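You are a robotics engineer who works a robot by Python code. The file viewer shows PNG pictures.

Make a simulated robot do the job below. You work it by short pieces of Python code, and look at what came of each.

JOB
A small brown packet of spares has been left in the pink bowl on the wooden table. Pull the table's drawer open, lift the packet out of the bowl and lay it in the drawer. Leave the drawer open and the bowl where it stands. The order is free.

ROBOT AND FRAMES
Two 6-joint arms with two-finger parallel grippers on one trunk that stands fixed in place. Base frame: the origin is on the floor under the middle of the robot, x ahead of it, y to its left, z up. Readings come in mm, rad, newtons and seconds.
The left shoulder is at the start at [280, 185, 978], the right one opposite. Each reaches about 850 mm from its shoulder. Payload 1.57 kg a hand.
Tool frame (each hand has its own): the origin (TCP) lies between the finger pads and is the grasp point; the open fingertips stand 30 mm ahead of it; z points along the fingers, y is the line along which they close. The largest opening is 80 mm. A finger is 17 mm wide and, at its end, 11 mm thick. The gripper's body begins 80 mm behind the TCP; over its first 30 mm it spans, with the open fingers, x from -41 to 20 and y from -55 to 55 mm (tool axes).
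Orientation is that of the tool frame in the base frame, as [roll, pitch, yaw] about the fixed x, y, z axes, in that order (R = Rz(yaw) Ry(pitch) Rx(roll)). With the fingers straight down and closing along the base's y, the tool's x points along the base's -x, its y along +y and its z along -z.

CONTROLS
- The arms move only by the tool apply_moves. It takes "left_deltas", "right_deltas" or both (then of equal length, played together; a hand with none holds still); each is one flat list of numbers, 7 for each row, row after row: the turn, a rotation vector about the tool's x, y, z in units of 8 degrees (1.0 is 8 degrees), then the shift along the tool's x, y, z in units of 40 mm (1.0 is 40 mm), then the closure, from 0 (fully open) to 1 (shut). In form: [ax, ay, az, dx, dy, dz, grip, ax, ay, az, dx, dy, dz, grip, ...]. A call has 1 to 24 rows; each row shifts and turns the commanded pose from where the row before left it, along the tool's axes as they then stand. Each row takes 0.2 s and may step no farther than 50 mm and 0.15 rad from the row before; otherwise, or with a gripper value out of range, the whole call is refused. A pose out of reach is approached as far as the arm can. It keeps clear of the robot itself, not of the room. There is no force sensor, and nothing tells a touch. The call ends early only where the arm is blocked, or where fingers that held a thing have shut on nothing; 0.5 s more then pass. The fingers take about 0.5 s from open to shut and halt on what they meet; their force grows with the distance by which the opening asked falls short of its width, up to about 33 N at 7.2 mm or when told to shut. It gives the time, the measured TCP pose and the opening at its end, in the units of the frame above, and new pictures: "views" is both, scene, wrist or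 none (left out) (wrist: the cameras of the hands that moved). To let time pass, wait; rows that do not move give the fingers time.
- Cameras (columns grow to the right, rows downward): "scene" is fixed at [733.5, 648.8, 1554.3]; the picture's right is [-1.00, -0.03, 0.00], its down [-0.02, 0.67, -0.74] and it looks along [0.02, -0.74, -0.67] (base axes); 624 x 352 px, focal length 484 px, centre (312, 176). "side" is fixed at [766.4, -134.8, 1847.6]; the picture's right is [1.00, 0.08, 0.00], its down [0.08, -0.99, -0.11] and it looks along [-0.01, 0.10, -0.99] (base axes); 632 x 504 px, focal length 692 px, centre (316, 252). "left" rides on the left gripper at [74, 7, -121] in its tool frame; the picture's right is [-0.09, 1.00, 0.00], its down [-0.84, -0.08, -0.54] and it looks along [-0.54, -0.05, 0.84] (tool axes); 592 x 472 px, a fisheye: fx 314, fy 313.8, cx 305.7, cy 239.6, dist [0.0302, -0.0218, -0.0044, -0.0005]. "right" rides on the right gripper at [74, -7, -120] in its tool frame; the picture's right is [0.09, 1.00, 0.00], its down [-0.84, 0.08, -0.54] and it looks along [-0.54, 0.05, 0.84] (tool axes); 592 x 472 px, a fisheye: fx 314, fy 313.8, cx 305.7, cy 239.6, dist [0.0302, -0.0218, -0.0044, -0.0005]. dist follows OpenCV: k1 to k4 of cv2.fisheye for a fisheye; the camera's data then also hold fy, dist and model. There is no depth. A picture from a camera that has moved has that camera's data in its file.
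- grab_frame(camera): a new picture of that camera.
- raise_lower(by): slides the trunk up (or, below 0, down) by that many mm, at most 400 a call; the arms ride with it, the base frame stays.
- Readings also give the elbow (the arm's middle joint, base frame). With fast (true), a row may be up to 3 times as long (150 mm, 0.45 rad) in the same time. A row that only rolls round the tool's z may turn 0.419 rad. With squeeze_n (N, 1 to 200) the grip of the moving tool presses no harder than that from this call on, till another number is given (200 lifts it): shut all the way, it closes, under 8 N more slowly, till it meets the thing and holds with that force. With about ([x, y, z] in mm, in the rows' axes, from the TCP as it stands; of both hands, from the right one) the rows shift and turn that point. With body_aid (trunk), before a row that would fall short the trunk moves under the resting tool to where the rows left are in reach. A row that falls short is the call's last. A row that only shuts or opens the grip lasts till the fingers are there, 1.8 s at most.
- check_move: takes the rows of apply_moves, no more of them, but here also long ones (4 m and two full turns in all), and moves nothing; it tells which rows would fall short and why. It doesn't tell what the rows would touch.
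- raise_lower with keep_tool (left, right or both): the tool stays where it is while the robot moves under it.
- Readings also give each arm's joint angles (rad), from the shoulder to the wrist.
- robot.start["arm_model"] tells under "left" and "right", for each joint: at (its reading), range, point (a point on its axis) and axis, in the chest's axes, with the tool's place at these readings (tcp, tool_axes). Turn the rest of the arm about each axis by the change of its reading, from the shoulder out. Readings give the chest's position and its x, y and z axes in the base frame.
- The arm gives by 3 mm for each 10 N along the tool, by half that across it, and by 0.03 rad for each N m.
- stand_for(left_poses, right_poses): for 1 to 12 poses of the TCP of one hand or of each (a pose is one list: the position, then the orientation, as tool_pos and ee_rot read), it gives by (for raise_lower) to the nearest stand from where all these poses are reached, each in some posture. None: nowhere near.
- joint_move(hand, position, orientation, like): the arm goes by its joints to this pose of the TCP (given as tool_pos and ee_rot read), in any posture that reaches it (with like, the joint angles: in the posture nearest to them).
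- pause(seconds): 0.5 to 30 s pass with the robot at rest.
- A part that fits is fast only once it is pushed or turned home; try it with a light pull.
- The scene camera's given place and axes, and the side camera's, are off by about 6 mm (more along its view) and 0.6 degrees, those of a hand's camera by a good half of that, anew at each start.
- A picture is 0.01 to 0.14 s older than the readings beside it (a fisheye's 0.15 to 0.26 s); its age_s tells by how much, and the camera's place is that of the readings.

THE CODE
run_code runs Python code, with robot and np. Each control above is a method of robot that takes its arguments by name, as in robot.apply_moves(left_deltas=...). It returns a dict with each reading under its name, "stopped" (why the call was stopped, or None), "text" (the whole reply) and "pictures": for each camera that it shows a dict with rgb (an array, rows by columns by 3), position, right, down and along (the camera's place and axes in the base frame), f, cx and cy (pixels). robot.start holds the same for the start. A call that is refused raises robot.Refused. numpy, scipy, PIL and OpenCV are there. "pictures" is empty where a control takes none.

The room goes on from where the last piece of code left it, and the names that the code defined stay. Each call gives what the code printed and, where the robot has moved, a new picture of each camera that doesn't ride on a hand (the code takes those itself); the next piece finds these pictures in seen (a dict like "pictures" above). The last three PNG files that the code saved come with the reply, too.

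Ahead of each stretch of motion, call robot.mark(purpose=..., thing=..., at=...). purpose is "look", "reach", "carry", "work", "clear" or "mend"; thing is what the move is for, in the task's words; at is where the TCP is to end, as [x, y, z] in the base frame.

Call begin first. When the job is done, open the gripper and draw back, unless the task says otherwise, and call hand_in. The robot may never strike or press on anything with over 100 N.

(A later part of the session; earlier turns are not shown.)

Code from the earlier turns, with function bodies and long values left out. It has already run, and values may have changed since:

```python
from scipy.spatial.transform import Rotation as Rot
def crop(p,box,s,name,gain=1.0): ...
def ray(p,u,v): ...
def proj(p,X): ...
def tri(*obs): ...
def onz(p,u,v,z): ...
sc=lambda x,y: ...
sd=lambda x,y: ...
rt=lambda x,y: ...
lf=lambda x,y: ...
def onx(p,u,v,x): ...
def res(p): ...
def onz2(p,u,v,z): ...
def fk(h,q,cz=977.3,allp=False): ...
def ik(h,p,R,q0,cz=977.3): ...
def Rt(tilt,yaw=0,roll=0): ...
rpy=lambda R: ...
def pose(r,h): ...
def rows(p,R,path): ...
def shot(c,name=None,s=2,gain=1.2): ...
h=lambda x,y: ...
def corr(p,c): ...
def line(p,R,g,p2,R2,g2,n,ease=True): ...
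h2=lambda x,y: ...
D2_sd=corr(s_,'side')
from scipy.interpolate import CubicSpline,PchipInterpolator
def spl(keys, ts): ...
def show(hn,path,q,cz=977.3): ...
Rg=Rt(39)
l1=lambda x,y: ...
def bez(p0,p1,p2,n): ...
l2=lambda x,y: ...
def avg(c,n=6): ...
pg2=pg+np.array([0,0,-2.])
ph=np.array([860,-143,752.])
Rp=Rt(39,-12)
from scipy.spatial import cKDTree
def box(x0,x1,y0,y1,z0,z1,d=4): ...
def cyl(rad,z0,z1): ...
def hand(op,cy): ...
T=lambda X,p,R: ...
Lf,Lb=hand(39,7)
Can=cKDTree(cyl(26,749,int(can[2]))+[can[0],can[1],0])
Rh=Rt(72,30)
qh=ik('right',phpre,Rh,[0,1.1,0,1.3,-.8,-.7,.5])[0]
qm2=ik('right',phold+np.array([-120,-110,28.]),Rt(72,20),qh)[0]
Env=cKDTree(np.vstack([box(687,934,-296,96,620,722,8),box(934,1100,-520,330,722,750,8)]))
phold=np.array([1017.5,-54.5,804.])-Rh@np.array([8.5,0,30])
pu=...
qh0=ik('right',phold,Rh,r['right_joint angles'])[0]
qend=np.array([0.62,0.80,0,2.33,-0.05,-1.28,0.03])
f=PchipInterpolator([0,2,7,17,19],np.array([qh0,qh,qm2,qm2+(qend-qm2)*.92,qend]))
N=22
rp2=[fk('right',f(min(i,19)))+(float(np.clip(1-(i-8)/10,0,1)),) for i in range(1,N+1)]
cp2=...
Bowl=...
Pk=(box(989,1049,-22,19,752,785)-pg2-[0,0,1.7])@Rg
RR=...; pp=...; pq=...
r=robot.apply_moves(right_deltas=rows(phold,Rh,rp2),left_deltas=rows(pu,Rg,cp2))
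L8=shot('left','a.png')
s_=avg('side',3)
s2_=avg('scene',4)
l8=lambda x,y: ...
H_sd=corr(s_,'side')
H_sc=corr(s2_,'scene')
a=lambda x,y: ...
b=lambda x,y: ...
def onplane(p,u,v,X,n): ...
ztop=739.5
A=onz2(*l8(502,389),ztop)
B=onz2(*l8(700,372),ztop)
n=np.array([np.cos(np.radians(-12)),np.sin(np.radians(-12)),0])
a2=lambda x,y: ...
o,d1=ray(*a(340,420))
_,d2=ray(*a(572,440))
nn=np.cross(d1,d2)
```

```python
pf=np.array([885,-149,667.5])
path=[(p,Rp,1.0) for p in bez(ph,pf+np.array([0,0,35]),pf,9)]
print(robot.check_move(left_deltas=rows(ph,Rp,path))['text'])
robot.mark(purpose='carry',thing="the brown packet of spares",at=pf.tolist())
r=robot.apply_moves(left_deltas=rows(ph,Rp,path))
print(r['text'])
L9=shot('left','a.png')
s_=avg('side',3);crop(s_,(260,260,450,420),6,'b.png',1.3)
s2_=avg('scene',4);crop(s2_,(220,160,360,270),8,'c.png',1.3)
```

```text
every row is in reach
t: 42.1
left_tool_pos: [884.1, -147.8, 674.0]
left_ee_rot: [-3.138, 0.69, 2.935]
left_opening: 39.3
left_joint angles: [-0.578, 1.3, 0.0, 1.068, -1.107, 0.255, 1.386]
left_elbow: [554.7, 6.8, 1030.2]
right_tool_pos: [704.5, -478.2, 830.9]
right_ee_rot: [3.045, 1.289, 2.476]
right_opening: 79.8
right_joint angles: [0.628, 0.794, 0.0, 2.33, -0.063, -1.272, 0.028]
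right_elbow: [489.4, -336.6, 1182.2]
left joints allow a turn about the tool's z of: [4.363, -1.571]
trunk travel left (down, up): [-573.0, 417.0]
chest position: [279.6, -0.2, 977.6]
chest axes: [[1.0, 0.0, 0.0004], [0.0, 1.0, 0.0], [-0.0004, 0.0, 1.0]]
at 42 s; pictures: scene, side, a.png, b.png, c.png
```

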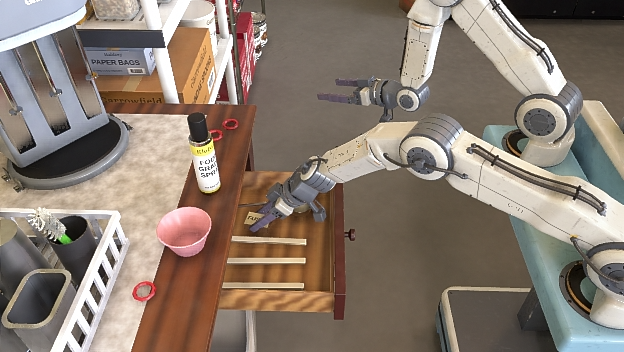

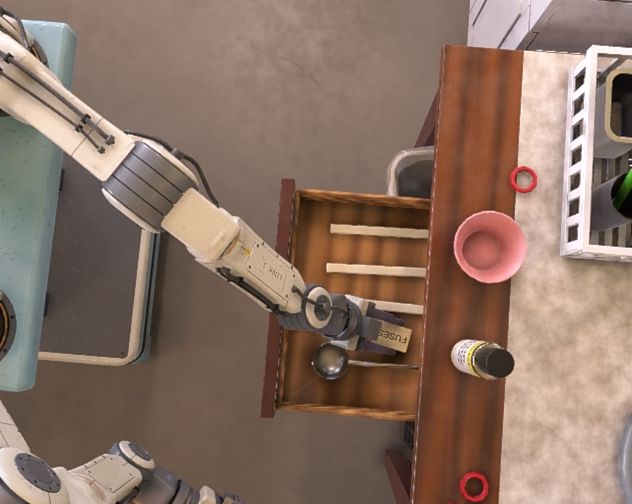

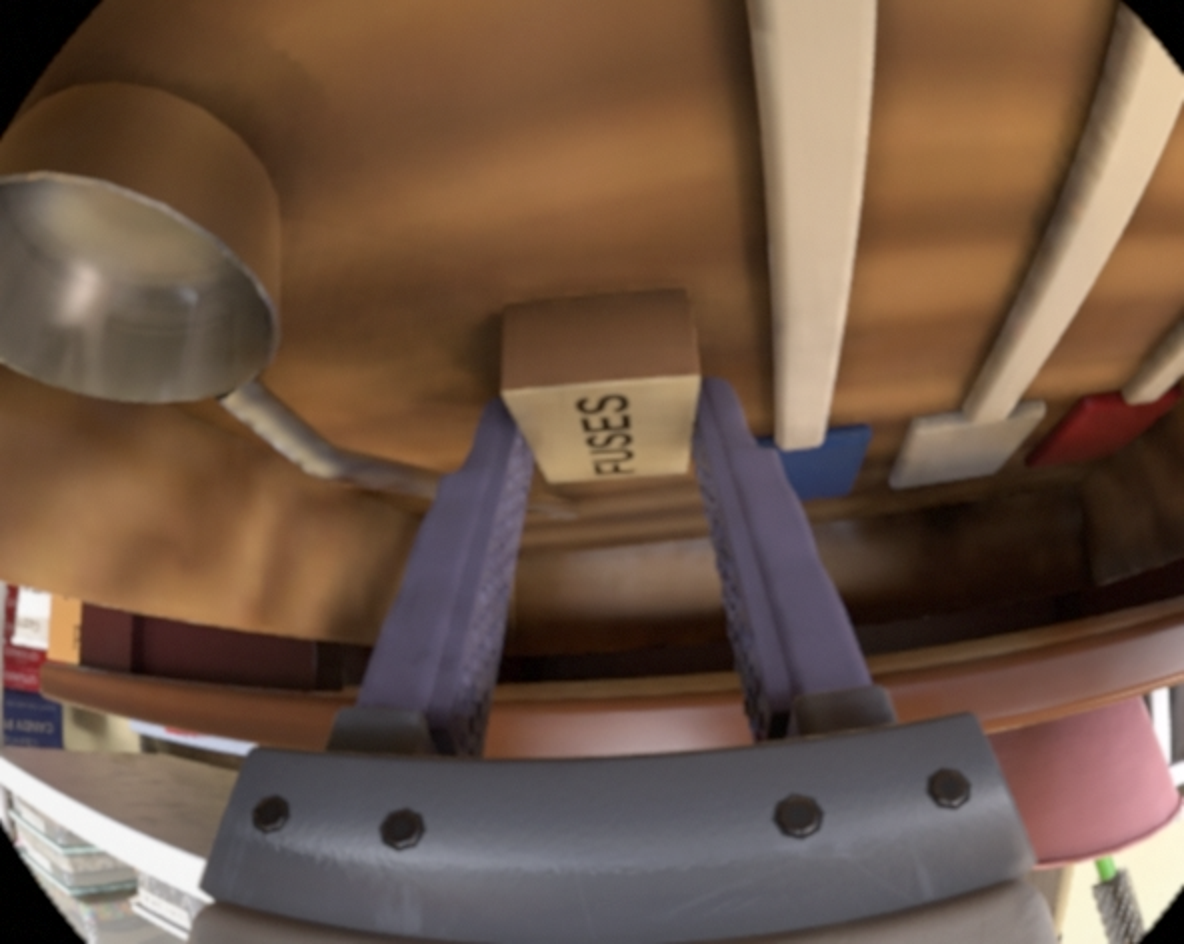

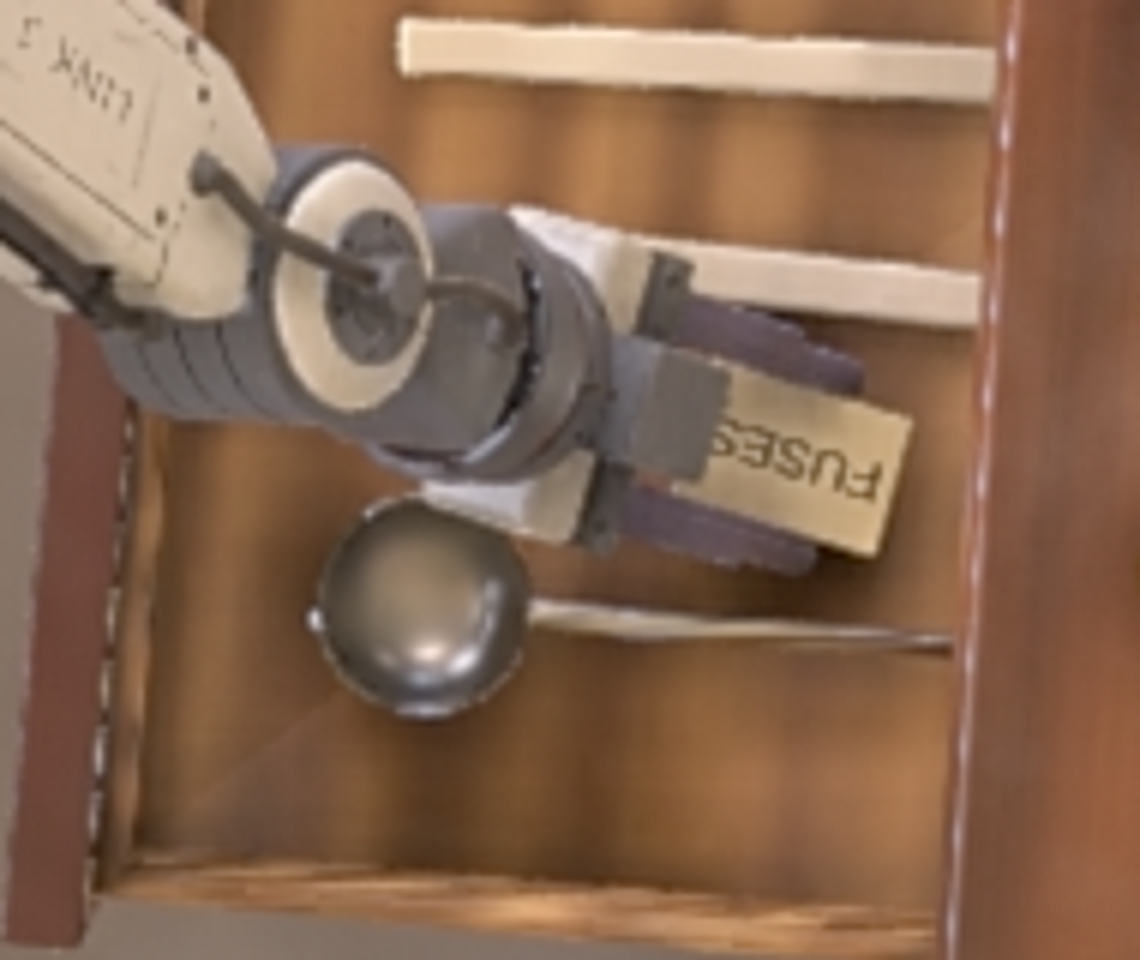

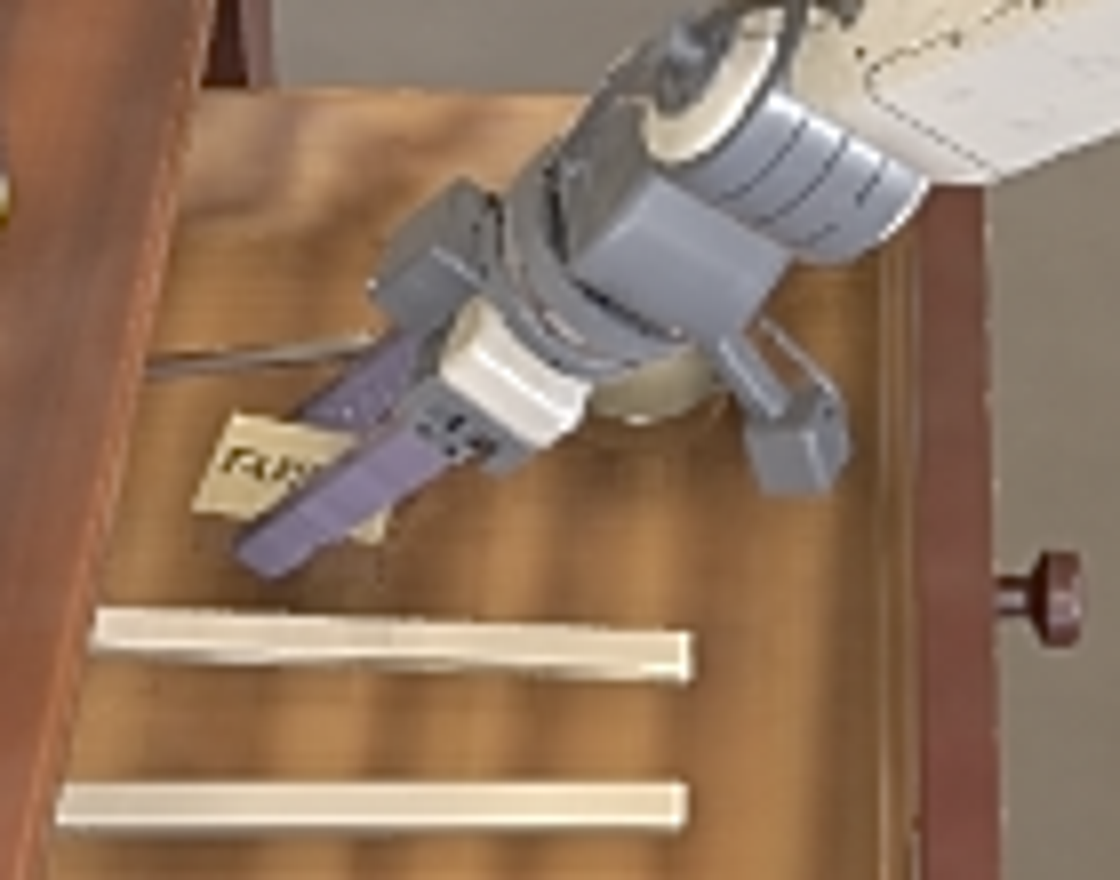

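```python
pf2=pf+np.array([0,0,4.5])
pend=np.array([770,-20,890.])
path=[(pf2,Rp,1.0),(pf2,Rp,0.39)]+spl([[*pf2,39,-12,.39],[882,-148.4,690,39,-12,.39],[862,-140,755,38,-11,.36],[800,-65,862,31,-5,.1],[*pend,28,-3,0]],[0,2,5,10,13])
c=robot.check_move(left_deltas=rows(pf,Rp,path))['text'];print(c)
assert 'every row' in c
robot.mark(purpose='clear',thing="the brown packet of spares",at=pend.tolist())
r=robot.apply_moves(left_deltas=rows(pf,Rp,path))
print(r['text'])
L10=shot('left','a.png')
s_=avg('side',3);crop(s_,(240,150,560,504),3,'b.png',1.3)
s2_=avg('scene',4);crop(s2_,(120,100,380,330),4,'c.png',1.3)
```

```text
every row is in reach
t: 45.8
left_tool_pos: [768.7, -18.1, 890.9]
left_ee_rot: [-3.136, 0.495, 3.091]
left_opening: 78.0
left_joint angles: [-0.475, 0.49, 0.0, 1.792, -0.463, 0.442, 0.801]
left_elbow: [444.7, 100.1, 1251.6]
right_tool_pos: [704.8, -478.3, 830.6]
right_ee_rot: [3.045, 1.289, 2.478]
right_opening: 79.8
right_joint angles: [0.628, 0.794, 0.0, 2.33, -0.063, -1.272, 0.028]
right_elbow: [487.0, -337.5, 1184.2]
left joints allow a turn about the tool's z of: [3.84, -2.094]
trunk travel left (down, up): [-573.0, 417.0]
chest position: [280.0, -0.3, 977.2]
chest axes: [[1.0, 0.0, -0.0001], [0.0, 1.0, 0.0001], [0.0001, -0.0001, 1.0]]
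at 46 s; pictures: scene, side, a.png, b.png, c.png
```

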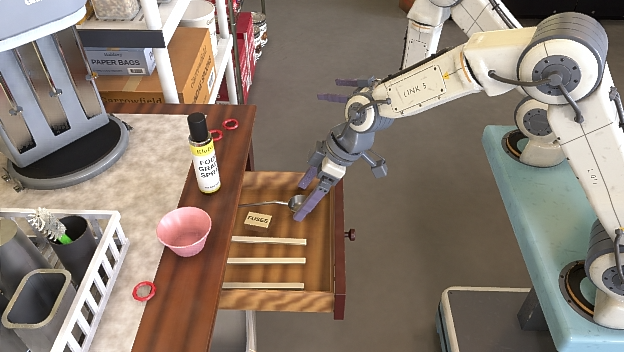

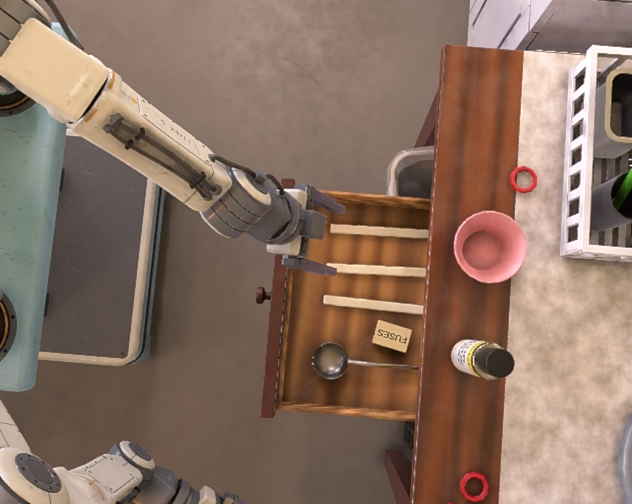

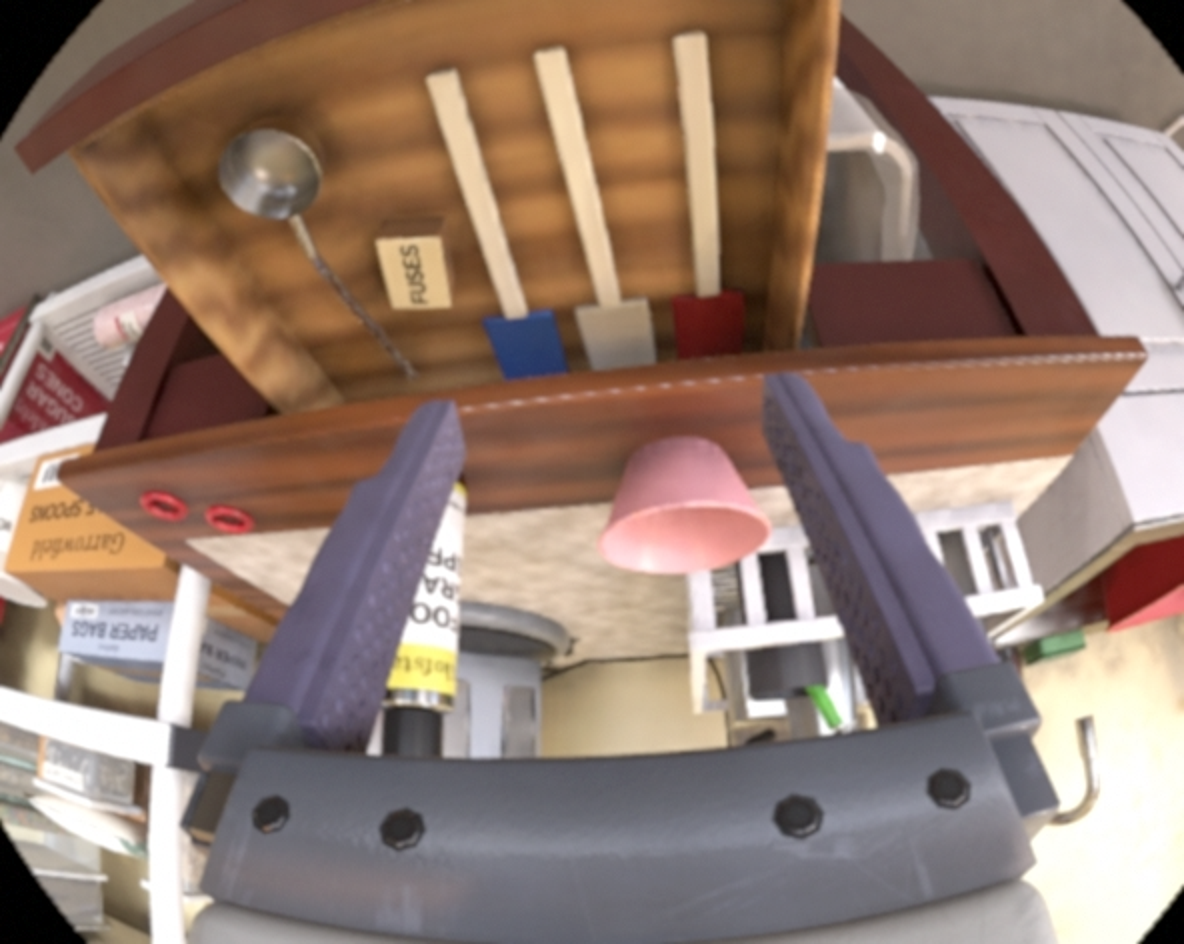

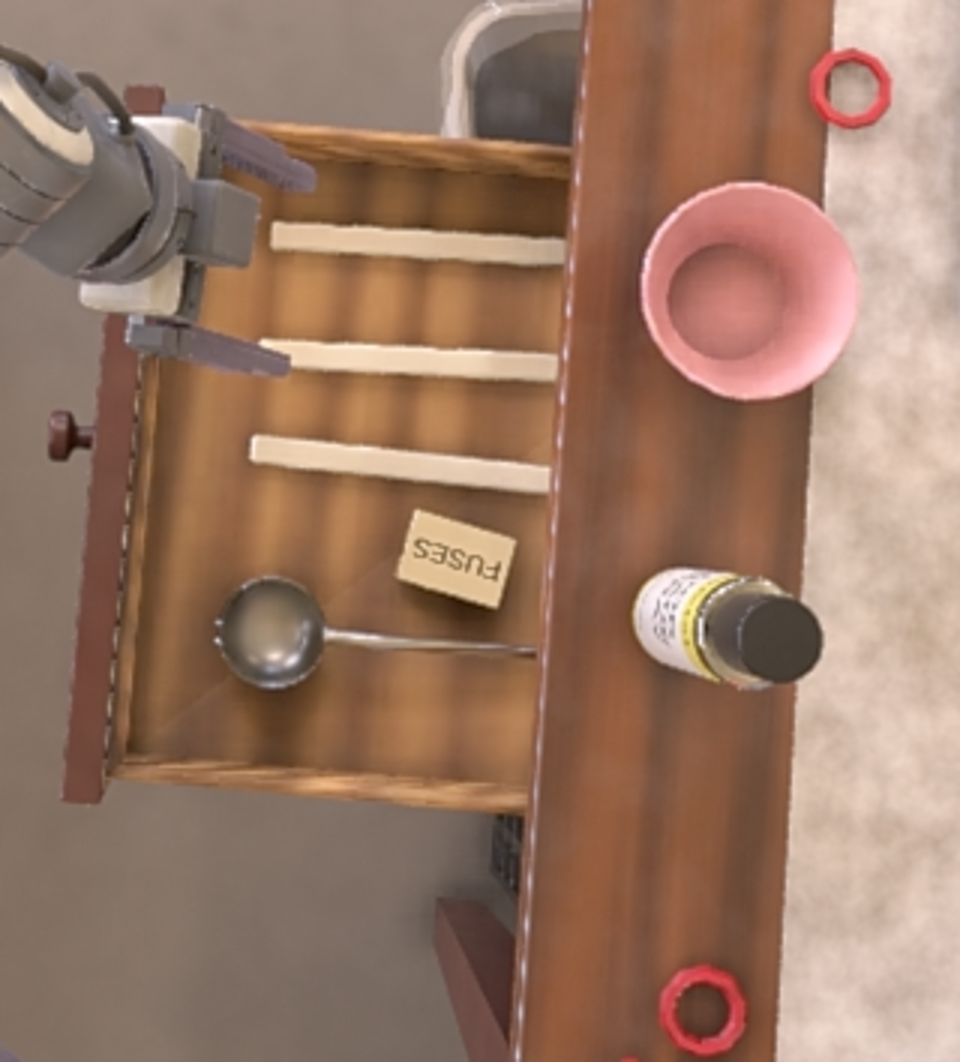

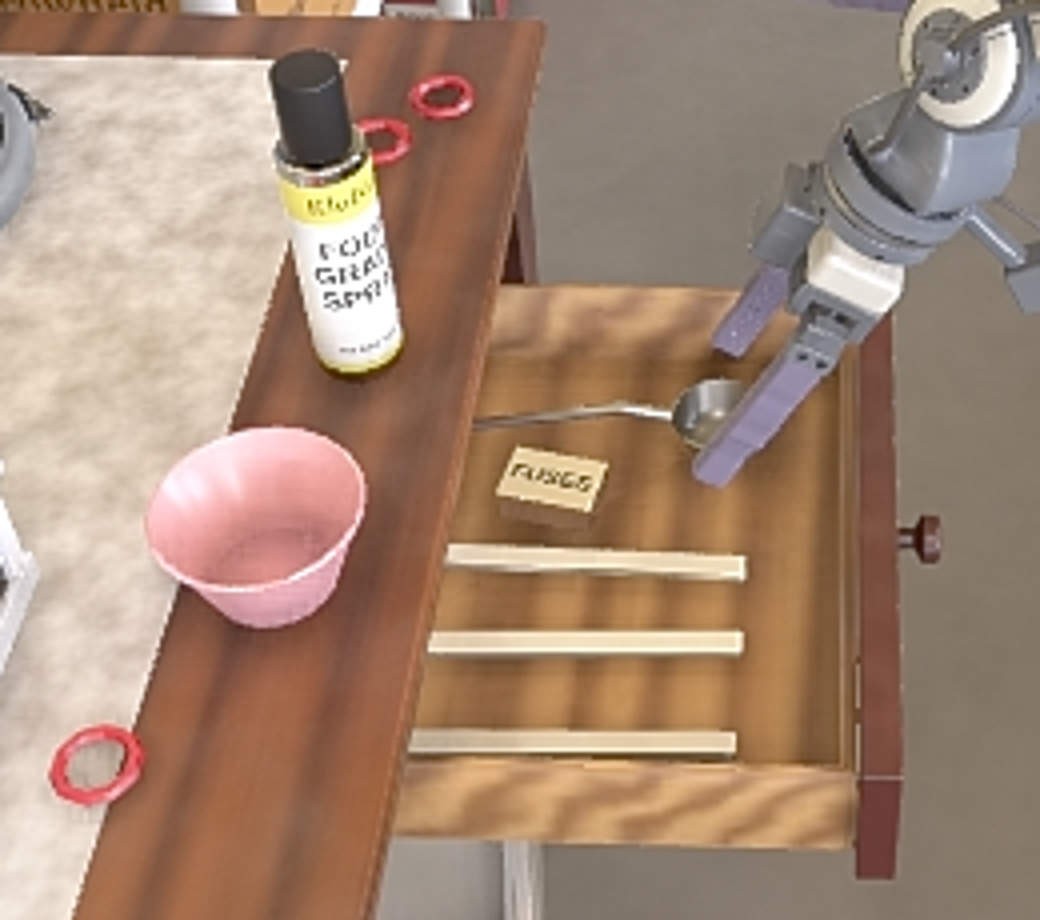

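Request:
hand_in()

```text
Handed in.
```

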